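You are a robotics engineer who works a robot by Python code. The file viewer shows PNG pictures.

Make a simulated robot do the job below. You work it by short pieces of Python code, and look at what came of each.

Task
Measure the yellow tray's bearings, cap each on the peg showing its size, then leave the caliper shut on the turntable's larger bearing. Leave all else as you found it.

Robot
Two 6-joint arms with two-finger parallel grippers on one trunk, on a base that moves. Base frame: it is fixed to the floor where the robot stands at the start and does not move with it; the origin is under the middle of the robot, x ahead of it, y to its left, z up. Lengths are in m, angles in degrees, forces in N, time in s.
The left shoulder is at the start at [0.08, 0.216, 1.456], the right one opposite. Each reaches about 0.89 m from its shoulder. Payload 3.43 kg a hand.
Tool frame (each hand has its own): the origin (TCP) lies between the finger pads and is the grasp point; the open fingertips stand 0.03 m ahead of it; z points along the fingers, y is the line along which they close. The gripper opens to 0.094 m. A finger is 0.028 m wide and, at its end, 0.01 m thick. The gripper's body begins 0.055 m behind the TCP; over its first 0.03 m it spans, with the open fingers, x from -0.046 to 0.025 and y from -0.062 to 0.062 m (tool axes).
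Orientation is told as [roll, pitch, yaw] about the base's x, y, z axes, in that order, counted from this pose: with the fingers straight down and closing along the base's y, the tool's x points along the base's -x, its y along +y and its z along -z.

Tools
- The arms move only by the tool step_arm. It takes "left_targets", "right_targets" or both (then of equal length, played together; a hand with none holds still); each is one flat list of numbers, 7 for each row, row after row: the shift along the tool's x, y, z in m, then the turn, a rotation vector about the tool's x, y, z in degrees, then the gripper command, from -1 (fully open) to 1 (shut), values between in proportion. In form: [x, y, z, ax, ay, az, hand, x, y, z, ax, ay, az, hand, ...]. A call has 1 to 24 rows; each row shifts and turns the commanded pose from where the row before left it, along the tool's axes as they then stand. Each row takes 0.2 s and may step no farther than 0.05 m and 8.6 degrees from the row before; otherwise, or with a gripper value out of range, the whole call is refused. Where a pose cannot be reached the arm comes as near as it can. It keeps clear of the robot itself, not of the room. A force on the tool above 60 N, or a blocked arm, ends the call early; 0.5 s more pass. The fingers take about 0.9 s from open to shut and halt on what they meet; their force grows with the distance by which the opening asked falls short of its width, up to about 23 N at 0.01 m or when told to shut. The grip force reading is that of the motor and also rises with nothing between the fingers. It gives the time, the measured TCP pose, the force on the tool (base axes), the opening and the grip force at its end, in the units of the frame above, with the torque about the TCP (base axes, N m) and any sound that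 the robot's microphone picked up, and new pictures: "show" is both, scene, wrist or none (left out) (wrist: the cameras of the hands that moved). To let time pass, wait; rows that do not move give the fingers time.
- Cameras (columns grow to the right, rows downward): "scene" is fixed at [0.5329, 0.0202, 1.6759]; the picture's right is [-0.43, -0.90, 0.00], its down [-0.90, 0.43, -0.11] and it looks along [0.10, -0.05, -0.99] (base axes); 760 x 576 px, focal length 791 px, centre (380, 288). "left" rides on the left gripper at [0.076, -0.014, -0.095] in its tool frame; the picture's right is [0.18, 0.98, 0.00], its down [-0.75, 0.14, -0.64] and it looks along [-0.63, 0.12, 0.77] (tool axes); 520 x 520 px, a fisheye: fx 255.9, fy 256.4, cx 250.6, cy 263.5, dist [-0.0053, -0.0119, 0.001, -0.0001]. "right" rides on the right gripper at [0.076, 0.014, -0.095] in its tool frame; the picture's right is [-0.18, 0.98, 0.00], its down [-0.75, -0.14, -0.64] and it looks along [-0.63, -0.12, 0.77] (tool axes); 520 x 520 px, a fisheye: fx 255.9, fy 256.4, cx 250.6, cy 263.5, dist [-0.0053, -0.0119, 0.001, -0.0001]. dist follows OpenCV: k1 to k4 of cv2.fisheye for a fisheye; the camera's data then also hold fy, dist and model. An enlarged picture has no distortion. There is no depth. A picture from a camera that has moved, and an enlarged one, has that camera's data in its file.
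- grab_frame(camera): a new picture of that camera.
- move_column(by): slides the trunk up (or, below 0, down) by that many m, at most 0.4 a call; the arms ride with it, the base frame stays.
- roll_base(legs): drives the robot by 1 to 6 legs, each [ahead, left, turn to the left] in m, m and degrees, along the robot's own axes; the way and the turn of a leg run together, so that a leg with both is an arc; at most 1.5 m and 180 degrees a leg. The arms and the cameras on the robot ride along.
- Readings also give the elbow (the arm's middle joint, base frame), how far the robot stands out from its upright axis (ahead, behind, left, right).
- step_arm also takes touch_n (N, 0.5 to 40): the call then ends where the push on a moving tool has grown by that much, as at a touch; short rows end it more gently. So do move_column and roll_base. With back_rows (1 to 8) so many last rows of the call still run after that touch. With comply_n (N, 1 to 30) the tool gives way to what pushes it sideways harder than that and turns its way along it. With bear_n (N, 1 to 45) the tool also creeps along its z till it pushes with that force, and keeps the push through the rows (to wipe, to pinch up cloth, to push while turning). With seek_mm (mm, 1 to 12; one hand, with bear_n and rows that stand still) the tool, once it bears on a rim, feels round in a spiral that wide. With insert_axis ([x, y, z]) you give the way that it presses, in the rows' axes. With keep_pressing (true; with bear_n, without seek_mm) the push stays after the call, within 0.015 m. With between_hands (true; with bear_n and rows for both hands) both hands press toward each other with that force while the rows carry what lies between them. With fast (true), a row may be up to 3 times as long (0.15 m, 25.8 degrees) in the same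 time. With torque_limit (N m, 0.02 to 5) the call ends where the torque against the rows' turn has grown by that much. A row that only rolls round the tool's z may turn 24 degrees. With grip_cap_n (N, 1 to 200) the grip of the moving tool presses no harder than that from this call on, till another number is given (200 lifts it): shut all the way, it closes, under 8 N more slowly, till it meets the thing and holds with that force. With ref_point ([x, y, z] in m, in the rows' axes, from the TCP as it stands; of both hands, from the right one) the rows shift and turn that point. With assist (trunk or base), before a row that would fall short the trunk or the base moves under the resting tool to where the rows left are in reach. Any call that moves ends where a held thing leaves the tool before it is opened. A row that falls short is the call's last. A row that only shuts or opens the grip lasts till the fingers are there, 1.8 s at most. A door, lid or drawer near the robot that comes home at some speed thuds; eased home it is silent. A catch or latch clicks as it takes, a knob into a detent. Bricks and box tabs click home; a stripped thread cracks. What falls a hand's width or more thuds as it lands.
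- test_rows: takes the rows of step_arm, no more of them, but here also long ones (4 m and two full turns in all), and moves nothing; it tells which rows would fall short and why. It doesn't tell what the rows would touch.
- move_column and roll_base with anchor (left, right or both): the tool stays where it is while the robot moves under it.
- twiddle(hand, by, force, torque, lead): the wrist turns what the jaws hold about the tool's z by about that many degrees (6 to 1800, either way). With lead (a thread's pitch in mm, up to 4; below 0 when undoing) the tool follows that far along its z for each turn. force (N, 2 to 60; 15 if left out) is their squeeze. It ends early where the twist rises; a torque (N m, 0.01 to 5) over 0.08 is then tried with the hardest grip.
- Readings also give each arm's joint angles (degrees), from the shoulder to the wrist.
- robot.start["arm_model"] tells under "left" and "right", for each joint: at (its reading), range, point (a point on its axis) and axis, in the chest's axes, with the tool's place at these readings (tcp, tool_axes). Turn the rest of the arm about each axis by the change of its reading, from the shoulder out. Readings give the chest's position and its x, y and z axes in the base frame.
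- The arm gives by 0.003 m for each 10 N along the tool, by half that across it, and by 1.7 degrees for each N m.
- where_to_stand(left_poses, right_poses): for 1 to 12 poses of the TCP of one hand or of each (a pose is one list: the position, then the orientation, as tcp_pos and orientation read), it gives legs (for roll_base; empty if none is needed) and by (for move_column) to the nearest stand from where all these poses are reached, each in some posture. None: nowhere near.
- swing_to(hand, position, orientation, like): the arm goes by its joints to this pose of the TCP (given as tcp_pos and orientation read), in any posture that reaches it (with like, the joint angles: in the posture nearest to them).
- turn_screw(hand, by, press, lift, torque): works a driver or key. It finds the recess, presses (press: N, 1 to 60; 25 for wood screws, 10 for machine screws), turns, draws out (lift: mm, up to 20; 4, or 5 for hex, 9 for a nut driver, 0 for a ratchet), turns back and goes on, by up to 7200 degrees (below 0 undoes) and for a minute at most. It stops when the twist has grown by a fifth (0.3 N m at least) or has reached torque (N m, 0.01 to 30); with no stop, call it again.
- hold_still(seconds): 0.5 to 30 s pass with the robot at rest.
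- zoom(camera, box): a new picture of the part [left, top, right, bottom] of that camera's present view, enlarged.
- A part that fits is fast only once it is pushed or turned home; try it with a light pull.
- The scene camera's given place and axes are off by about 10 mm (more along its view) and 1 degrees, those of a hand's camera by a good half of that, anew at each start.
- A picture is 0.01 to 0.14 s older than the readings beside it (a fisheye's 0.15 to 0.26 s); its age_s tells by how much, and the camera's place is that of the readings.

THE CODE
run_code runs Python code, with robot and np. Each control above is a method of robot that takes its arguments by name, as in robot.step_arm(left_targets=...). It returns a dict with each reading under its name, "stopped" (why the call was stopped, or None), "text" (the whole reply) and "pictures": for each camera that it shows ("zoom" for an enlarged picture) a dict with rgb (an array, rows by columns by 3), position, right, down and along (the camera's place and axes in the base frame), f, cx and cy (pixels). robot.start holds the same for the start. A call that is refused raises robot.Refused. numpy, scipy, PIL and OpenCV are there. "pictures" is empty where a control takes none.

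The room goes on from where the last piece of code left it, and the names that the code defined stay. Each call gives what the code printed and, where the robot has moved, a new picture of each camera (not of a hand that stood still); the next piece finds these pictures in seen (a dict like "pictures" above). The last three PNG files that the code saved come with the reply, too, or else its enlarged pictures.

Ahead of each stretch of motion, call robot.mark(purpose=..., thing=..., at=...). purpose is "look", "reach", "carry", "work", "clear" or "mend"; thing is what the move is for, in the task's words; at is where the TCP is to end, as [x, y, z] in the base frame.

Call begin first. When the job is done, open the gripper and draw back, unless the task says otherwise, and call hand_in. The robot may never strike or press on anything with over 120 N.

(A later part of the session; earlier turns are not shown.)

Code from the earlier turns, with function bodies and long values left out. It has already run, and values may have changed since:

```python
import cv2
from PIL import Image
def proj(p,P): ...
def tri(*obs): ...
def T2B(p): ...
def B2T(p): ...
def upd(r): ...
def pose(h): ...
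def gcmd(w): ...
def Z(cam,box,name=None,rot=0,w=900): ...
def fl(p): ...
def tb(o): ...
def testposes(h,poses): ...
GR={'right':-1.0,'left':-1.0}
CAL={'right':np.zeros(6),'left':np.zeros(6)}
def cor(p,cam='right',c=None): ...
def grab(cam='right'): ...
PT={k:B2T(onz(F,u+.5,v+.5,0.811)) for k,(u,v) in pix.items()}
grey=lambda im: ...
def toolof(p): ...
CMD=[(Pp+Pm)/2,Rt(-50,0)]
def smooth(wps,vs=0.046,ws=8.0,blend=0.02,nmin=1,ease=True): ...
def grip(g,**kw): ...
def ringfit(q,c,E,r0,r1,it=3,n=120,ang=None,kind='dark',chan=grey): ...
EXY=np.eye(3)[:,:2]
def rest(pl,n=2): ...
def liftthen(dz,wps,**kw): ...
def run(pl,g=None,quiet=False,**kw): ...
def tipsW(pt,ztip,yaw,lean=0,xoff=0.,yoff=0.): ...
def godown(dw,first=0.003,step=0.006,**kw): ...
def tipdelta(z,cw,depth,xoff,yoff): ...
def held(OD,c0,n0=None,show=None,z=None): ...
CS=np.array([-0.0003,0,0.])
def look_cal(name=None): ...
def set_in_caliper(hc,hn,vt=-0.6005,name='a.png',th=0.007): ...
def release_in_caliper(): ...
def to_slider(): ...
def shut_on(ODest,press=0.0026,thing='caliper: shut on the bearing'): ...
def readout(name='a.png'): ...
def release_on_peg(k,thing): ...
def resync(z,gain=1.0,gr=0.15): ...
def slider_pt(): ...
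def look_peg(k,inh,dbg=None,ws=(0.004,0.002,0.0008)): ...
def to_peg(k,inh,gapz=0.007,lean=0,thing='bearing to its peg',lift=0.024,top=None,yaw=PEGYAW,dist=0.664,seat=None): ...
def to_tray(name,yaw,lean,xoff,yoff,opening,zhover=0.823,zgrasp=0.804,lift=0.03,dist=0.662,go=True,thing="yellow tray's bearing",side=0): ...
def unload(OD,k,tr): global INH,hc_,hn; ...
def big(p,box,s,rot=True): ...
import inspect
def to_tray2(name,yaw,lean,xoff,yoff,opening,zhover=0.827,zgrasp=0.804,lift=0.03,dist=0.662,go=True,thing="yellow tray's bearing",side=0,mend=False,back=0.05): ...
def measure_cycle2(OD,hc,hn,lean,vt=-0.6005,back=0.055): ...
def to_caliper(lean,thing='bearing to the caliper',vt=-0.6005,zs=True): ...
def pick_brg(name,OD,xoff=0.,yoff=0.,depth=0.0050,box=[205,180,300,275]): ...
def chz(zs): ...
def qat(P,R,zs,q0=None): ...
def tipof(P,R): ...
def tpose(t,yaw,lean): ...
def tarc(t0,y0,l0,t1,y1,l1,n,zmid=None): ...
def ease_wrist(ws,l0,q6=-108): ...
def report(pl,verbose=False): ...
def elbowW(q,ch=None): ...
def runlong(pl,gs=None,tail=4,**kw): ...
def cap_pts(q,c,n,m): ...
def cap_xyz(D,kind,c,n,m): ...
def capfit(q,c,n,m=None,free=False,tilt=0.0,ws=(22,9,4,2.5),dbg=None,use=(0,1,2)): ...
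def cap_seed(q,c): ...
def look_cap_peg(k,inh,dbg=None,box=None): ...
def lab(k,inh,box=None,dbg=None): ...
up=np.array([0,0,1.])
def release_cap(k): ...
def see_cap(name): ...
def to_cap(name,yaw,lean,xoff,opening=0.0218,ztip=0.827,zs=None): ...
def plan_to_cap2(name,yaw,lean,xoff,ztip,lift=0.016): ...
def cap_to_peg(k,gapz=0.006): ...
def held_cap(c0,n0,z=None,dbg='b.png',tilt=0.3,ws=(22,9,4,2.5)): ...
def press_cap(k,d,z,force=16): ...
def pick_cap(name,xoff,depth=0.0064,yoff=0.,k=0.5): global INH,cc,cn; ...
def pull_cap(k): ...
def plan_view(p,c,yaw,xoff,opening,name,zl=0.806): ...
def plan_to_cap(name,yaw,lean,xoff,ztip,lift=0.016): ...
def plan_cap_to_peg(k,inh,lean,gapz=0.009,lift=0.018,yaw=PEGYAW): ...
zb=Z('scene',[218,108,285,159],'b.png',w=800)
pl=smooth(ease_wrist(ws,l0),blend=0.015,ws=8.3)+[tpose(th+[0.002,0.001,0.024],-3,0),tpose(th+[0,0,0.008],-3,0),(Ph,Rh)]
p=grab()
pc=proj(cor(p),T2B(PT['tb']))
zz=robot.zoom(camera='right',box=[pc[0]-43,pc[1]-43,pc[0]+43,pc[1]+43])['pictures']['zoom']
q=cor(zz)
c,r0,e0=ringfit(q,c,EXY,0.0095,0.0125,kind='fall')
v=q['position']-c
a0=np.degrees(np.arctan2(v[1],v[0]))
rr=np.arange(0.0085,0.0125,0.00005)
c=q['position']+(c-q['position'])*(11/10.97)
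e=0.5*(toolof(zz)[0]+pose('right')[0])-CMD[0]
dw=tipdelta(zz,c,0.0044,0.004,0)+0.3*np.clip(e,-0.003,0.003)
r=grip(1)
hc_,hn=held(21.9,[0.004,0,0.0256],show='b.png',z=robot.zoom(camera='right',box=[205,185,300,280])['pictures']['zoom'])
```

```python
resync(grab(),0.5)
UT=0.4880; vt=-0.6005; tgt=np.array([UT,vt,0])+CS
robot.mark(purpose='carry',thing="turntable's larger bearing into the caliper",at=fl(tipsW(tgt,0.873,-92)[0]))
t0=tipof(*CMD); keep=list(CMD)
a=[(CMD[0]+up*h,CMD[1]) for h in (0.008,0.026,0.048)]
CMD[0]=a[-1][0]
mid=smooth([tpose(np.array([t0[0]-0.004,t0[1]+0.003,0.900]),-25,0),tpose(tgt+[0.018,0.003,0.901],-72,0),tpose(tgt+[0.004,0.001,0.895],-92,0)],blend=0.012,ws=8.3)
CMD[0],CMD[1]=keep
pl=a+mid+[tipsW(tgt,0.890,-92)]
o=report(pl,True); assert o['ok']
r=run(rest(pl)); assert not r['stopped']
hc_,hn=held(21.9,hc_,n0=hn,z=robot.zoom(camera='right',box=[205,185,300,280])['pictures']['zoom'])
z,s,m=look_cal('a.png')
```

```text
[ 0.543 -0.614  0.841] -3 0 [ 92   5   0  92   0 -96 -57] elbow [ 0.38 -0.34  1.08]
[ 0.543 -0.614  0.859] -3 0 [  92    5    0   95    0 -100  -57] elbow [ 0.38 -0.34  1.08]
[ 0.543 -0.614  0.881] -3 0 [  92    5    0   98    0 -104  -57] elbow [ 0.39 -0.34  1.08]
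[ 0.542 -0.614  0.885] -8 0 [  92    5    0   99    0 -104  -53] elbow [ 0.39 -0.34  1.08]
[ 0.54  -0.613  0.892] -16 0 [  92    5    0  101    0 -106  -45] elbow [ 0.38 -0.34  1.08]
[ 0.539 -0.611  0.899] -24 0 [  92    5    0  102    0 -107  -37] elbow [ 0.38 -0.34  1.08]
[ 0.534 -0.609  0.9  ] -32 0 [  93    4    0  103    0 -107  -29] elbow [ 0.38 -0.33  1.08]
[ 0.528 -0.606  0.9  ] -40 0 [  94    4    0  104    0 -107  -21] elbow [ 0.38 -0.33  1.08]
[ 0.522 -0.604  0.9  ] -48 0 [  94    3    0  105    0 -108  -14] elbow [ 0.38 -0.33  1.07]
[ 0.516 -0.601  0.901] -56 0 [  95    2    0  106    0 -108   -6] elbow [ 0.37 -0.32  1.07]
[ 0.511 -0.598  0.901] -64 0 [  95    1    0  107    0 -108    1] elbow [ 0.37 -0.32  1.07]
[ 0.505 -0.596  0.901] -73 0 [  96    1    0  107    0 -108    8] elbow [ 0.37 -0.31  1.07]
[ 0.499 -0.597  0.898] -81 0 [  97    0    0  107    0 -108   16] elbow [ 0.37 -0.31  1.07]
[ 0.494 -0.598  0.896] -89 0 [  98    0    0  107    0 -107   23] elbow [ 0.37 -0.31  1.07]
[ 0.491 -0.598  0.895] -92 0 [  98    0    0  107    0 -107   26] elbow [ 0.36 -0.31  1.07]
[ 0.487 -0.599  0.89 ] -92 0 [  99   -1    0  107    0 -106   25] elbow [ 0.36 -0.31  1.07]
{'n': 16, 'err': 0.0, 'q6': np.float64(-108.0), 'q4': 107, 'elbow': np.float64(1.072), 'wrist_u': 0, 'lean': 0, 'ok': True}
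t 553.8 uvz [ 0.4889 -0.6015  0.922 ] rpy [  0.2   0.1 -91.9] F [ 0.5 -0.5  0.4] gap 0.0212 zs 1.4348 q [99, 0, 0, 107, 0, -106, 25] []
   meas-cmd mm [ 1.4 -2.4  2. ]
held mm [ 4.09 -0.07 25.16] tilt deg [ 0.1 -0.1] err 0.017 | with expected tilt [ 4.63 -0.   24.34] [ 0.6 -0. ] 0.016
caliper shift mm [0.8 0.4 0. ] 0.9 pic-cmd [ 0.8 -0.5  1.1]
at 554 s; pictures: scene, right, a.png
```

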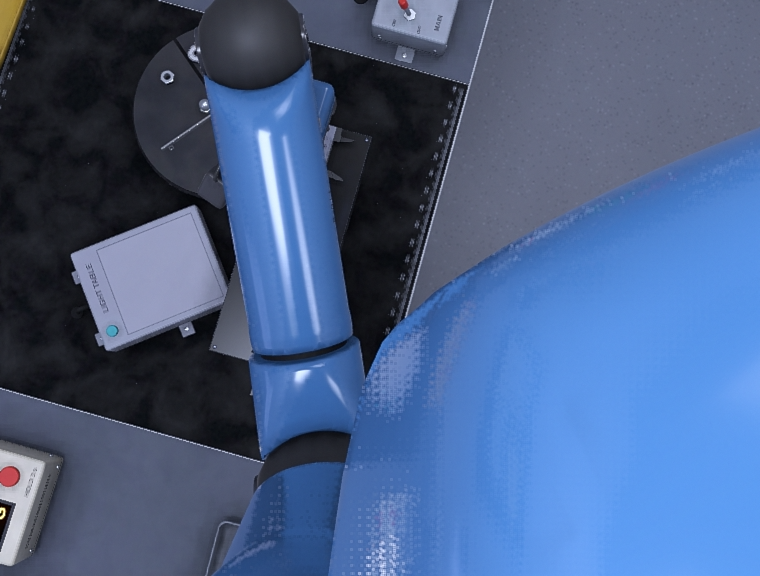

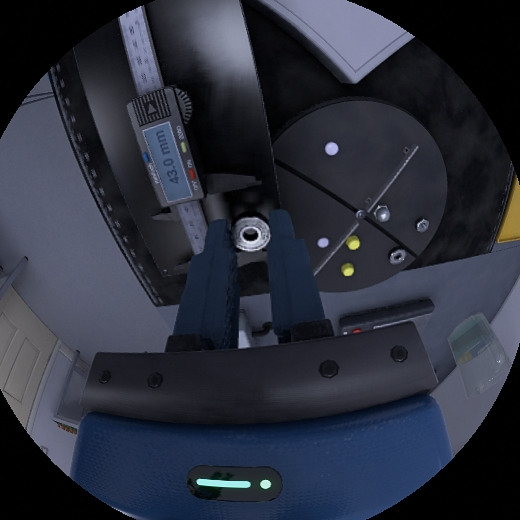

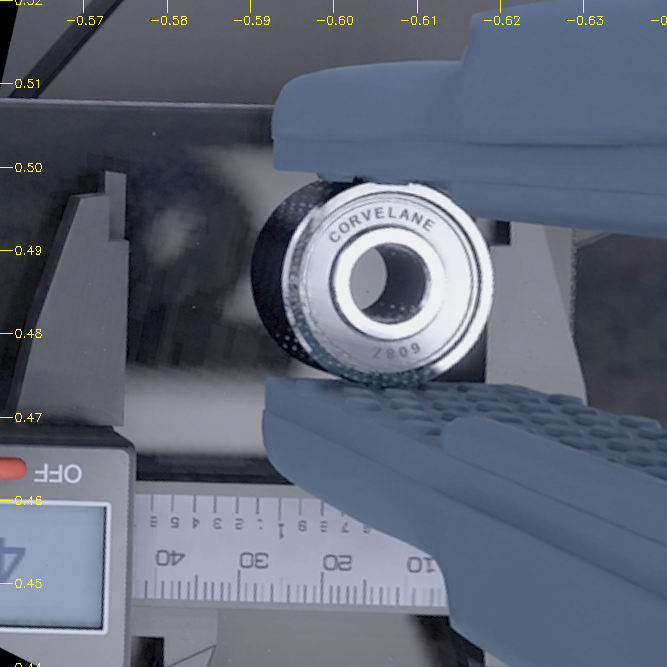

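```python
exec(inspect.getsource(set_in_caliper).replace("0.4895","0.4880").replace("def set_in_caliper","def set_in_caliper2"))
r=set_in_caliper2(hc_,hn,vt=-0.6002,name=None)
zb_=B2T(pose('right')[0]+pose('right')[1]@(hc_+hn*0.007))[2]
z,s,m=look_cal('b.png')
assert zb_<0.873
if m>0.7: CS[:]=0.5*(CS+s)
release_in_caliper(); to_slider()
TR=shut_on(22.0,0.0030,"caliper: shut on the turntable's larger bearing"); readout();
```

```text
caliper shift mm [0.8 0.4 0. ] 0.9 pic-cmd [ 0.8 -0.5  1.1]
move mm [  0.4  -0.3 -19.8]
t 555.8 uvz [ 0.4882 -0.5997  0.9041] rpy [  0.2   0.  -91.9] F [-0.   0.8  0.7] gap 0.0212 zs 1.4348 q [99, -1, 0, 104, 0, -103, 25] ["stopped in row 6 (right hand): the force on the tool changed by as much as was asked; the commanded pose now lies on the row's line, as far along as the tool got"]
   meas-cmd mm [0.  0.1 0. ]
bearing bottom z 0.8719
caliper shift mm [0.7 0.6 0. ] 0.92 pic-cmd [ 0.1  0.4 -1.8]
t 556.4 uvz [ 0.4883 -0.5996  0.9039] rpy [  0.2   0.  -91.9] F [-0.2 -0.7 -0.4] gap 0.0252 zs 1.4348 q [99, -1, 0, 104, 0, -103, 25] []
t 558.0 uvz [ 0.4562 -0.5505  0.9263] rpy [  0.3  -0.3 -91.7] F [-0.7  0.2  0.5] gap 0.0383 zs 1.4348 q [101, -10, 0, 117, 0, -107, 22] []
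   meas-cmd mm [0.6 1.5 0.3]
t 559.0 uvz [ 0.4543 -0.5501  0.9104] rpy [  0.2  -0.2 -91.7] F [-0.3  0.8 -0.1] gap 0.0383 zs 1.4348 q [101, -10, 0, 115, 0, -105, 22] []
   meas-cmd mm [-1.3  1.9 -2.1]
t 559.5 uvz [ 0.4551 -0.5518  0.9113] rpy [  0.2  -0.1 -92. ] F [ 0.2 -0.5  0.5] gap 0.0259 zs 1.4348 q [101, -10, 0, 115, 0, -105, 23] []
t 561.4 uvz [ 0.454  -0.5725  0.9125] rpy [  0.3   0.  -92. ] F [0.4 4.1 3.6] gap 0.0259 zs 1.4348 q [103, -6, 0, 111, 0, -105, 21] []
   meas-cmd mm [-0.6  3.4  0. ]
at 561 s; pictures: scene, right, b.png, a.png
```

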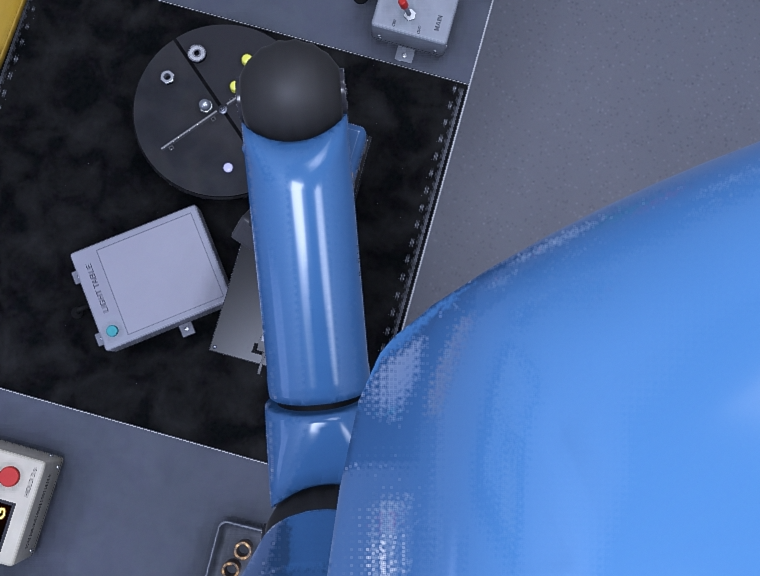

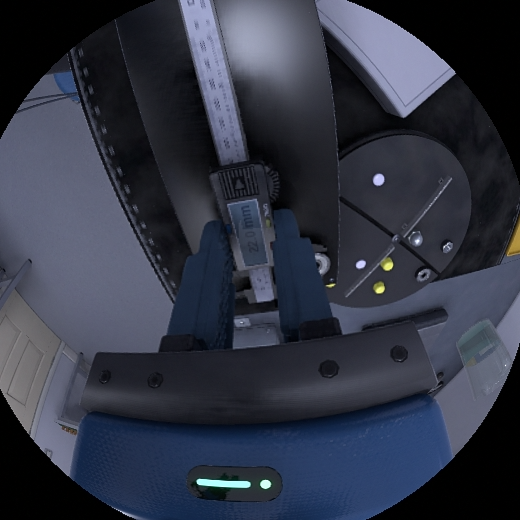

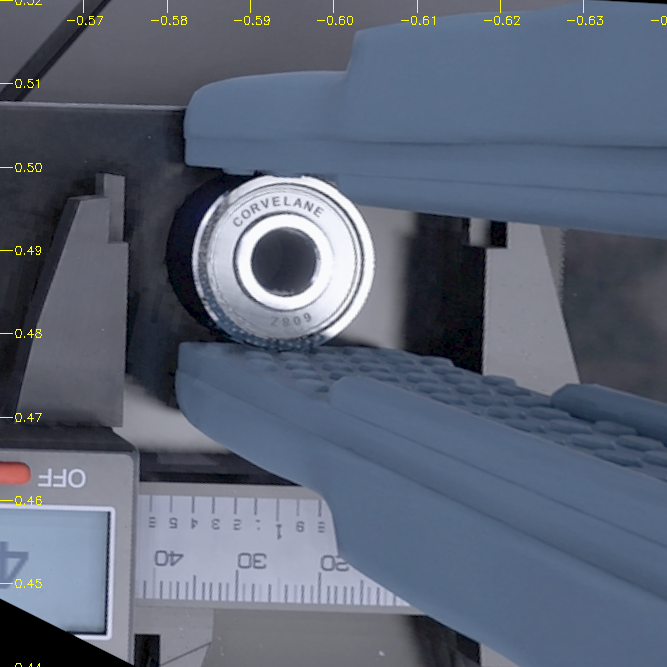

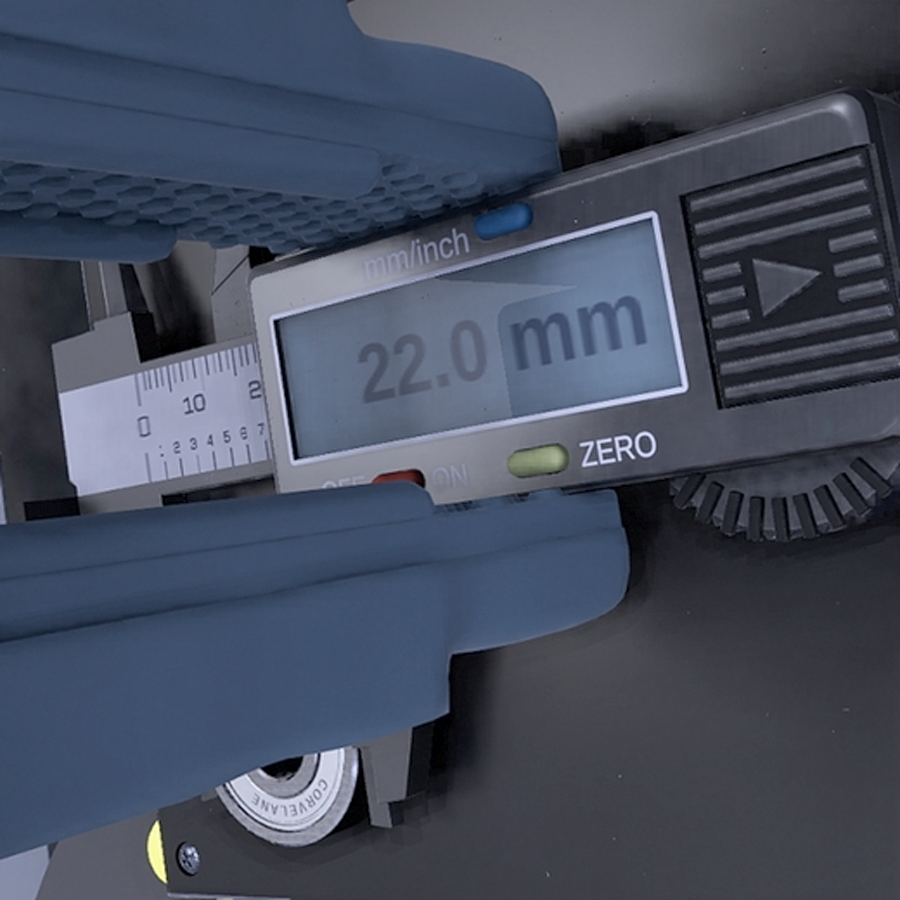

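```python
END=tpose(np.array([0.66,-0.36,0.94]),-40,8)
robot.mark(purpose='clear',thing='caliper shut on the bearing',at=fl(END[0]))
r=grip(gcmd(0.036)); upd(robot.hold_still(seconds=0.5)); readout();
```

```text
t 562.6 uvz [ 0.455  -0.5747  0.9118] rpy [  0.2   0.  -92. ] F [ 0.2 -0.1  0.4] gap 0.0359 zs 1.4337 q [103, -6, 0, 111, 0, -105, 21] []
at 563 s; pictures: scene, right, a.png
```

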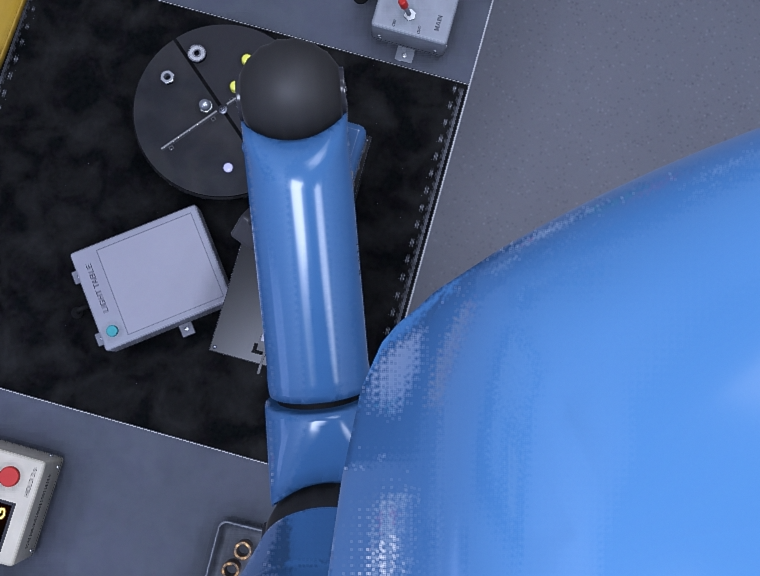

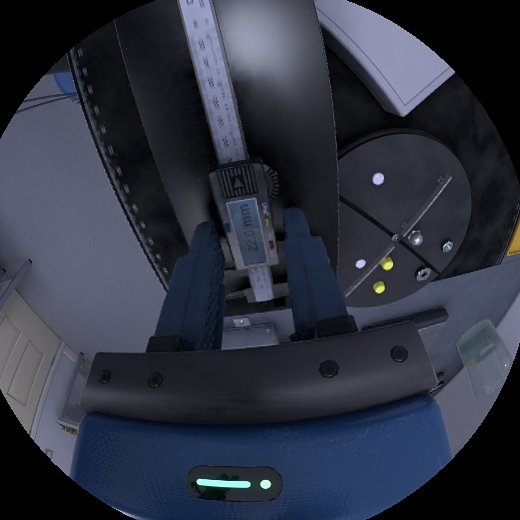

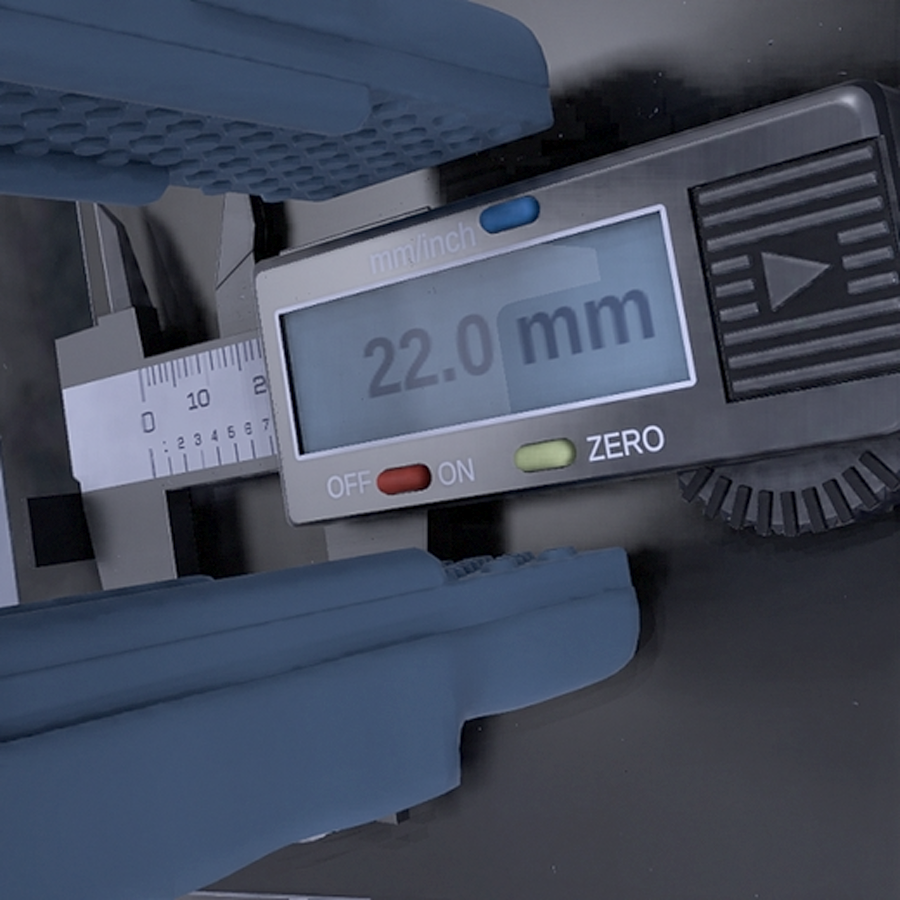

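```python
t0=tipof(*CMD); te=np.array([0.685,-0.30,0.965]); END=tpose(te,-15,12)
robot.mark(purpose='clear',thing='caliper shut on the bearing',at=fl(END[0]))
ws=tarc(t0+[0,0,0.035],-92,0,te,-15,12,5)
pl=liftthen(0.022,ease_wrist(ws,0),blend=0.015,ws=8.3); o=report(pl); assert o['ok']
t=testposes('right',pl); assert 'every row' in t,t
r=run(rest(pl,1),[GR['right']]*3+[-1.0]*(len(pl)-2)); assert not r['stopped']
upd(robot.hold_still(seconds=2.0))
Z('scene',[255,100,385,230],'a.png',w=900)
Z('left',[40,160,150,240],'b.png',180)
S0=robot.start['pictures']['scene']['rgb']; S1=grab('scene')['rgb']
Image.fromarray(np.hstack([S0[:420,:520],S1[:420,:520]])).resize((1560,630)).save('c.png')
```

```text
{'n': 13, 'err': 0.0, 'q6': np.float64(-109.3), 'q4': 127, 'elbow': np.float64(1.07), 'wrist_u': np.float64(0.638), 'lean': 12, 'ok': True}
t 566.2 uvz [ 0.679  -0.2974  0.9922] rpy [ -0.1 -12.  -15.2] F [ 0.8  0.7 -0.1] gap 0.094 zs 1.4337 q [33, -7, 0, 127, -3, -108, 12] []
   meas-cmd mm [ 0.   0.9 -2.1]
at 568 s; pictures: scene, right, a.png, b.png, c.png
```

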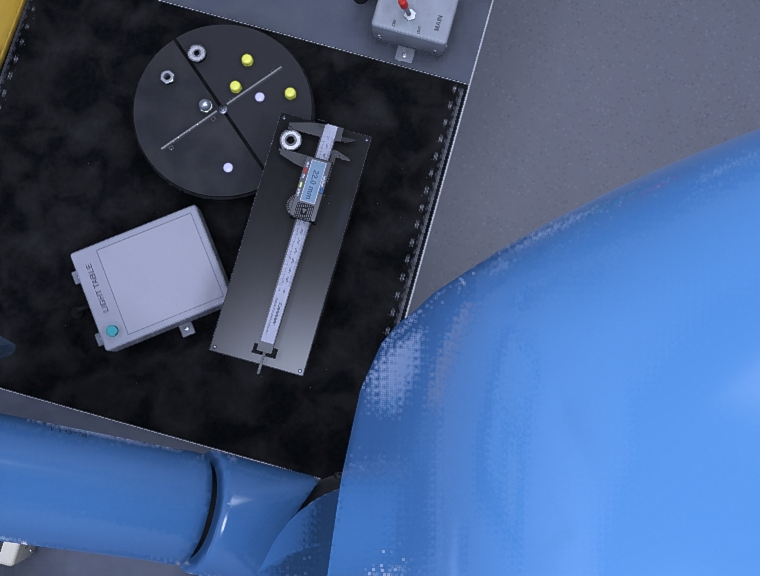

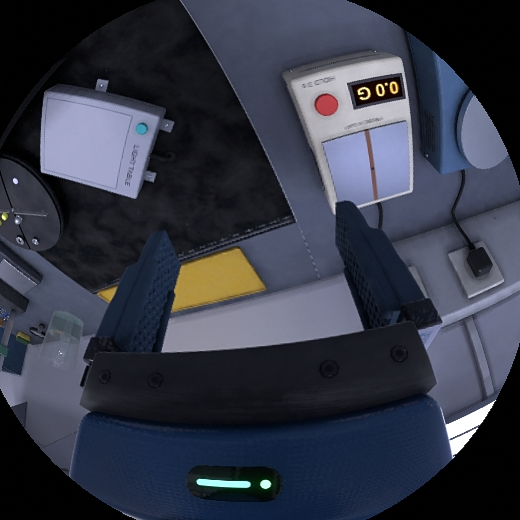

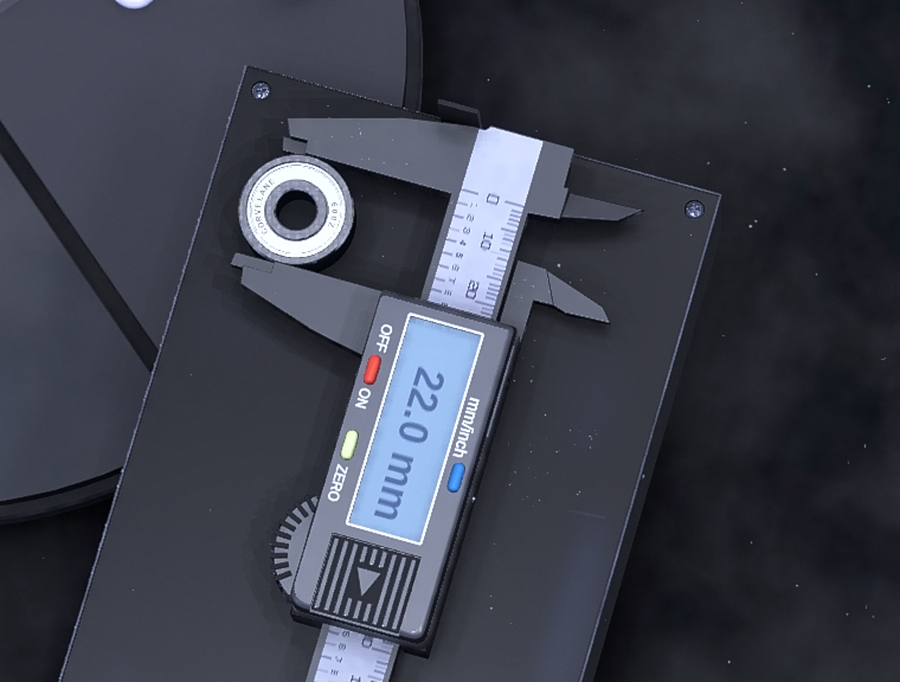

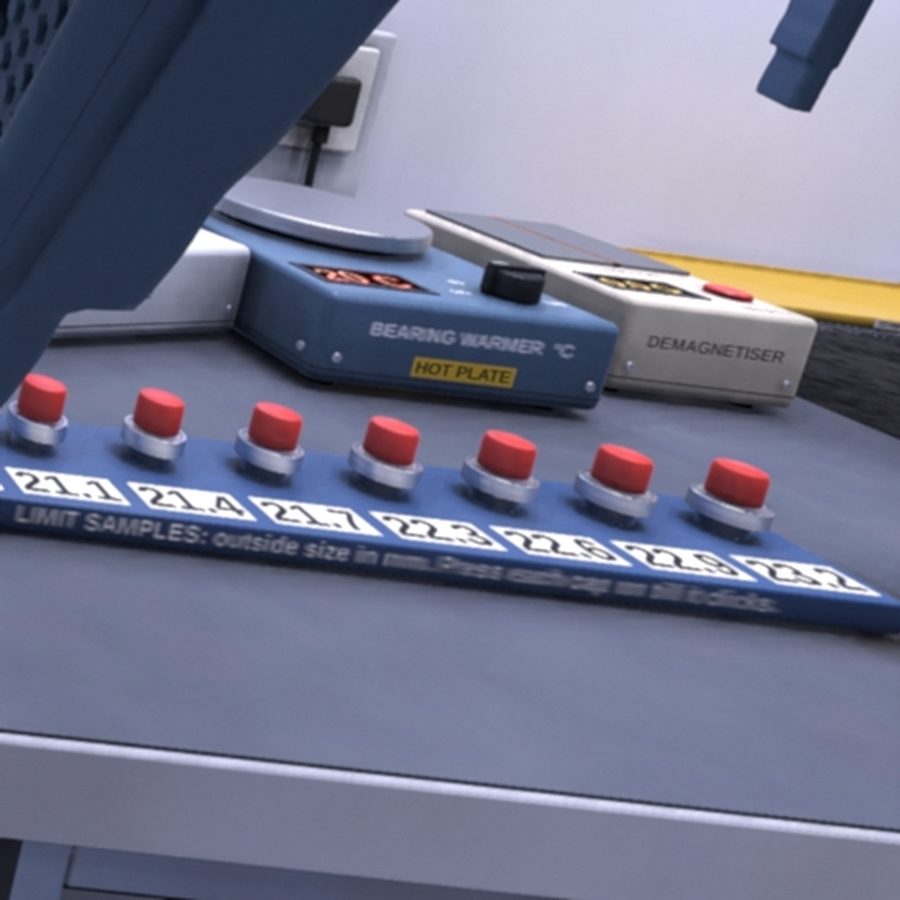

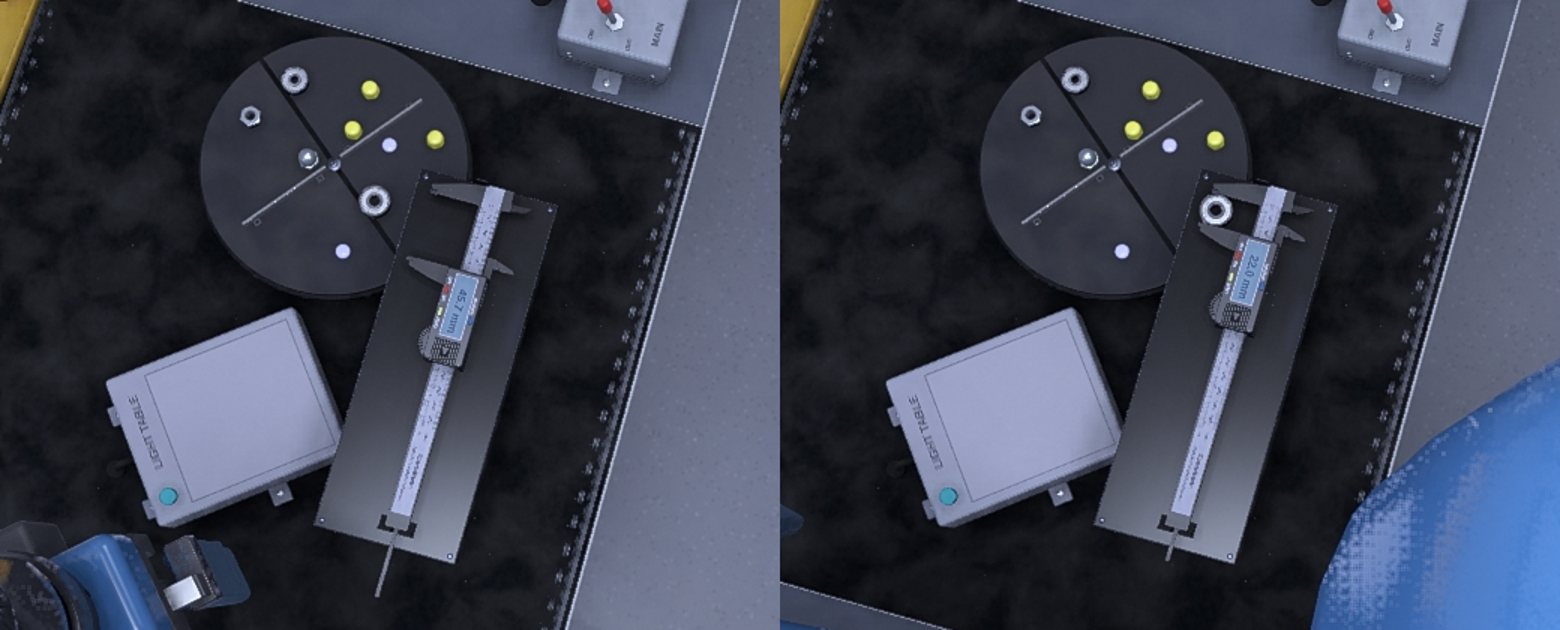

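Request:
hand_in()

```text
Handed in.
```

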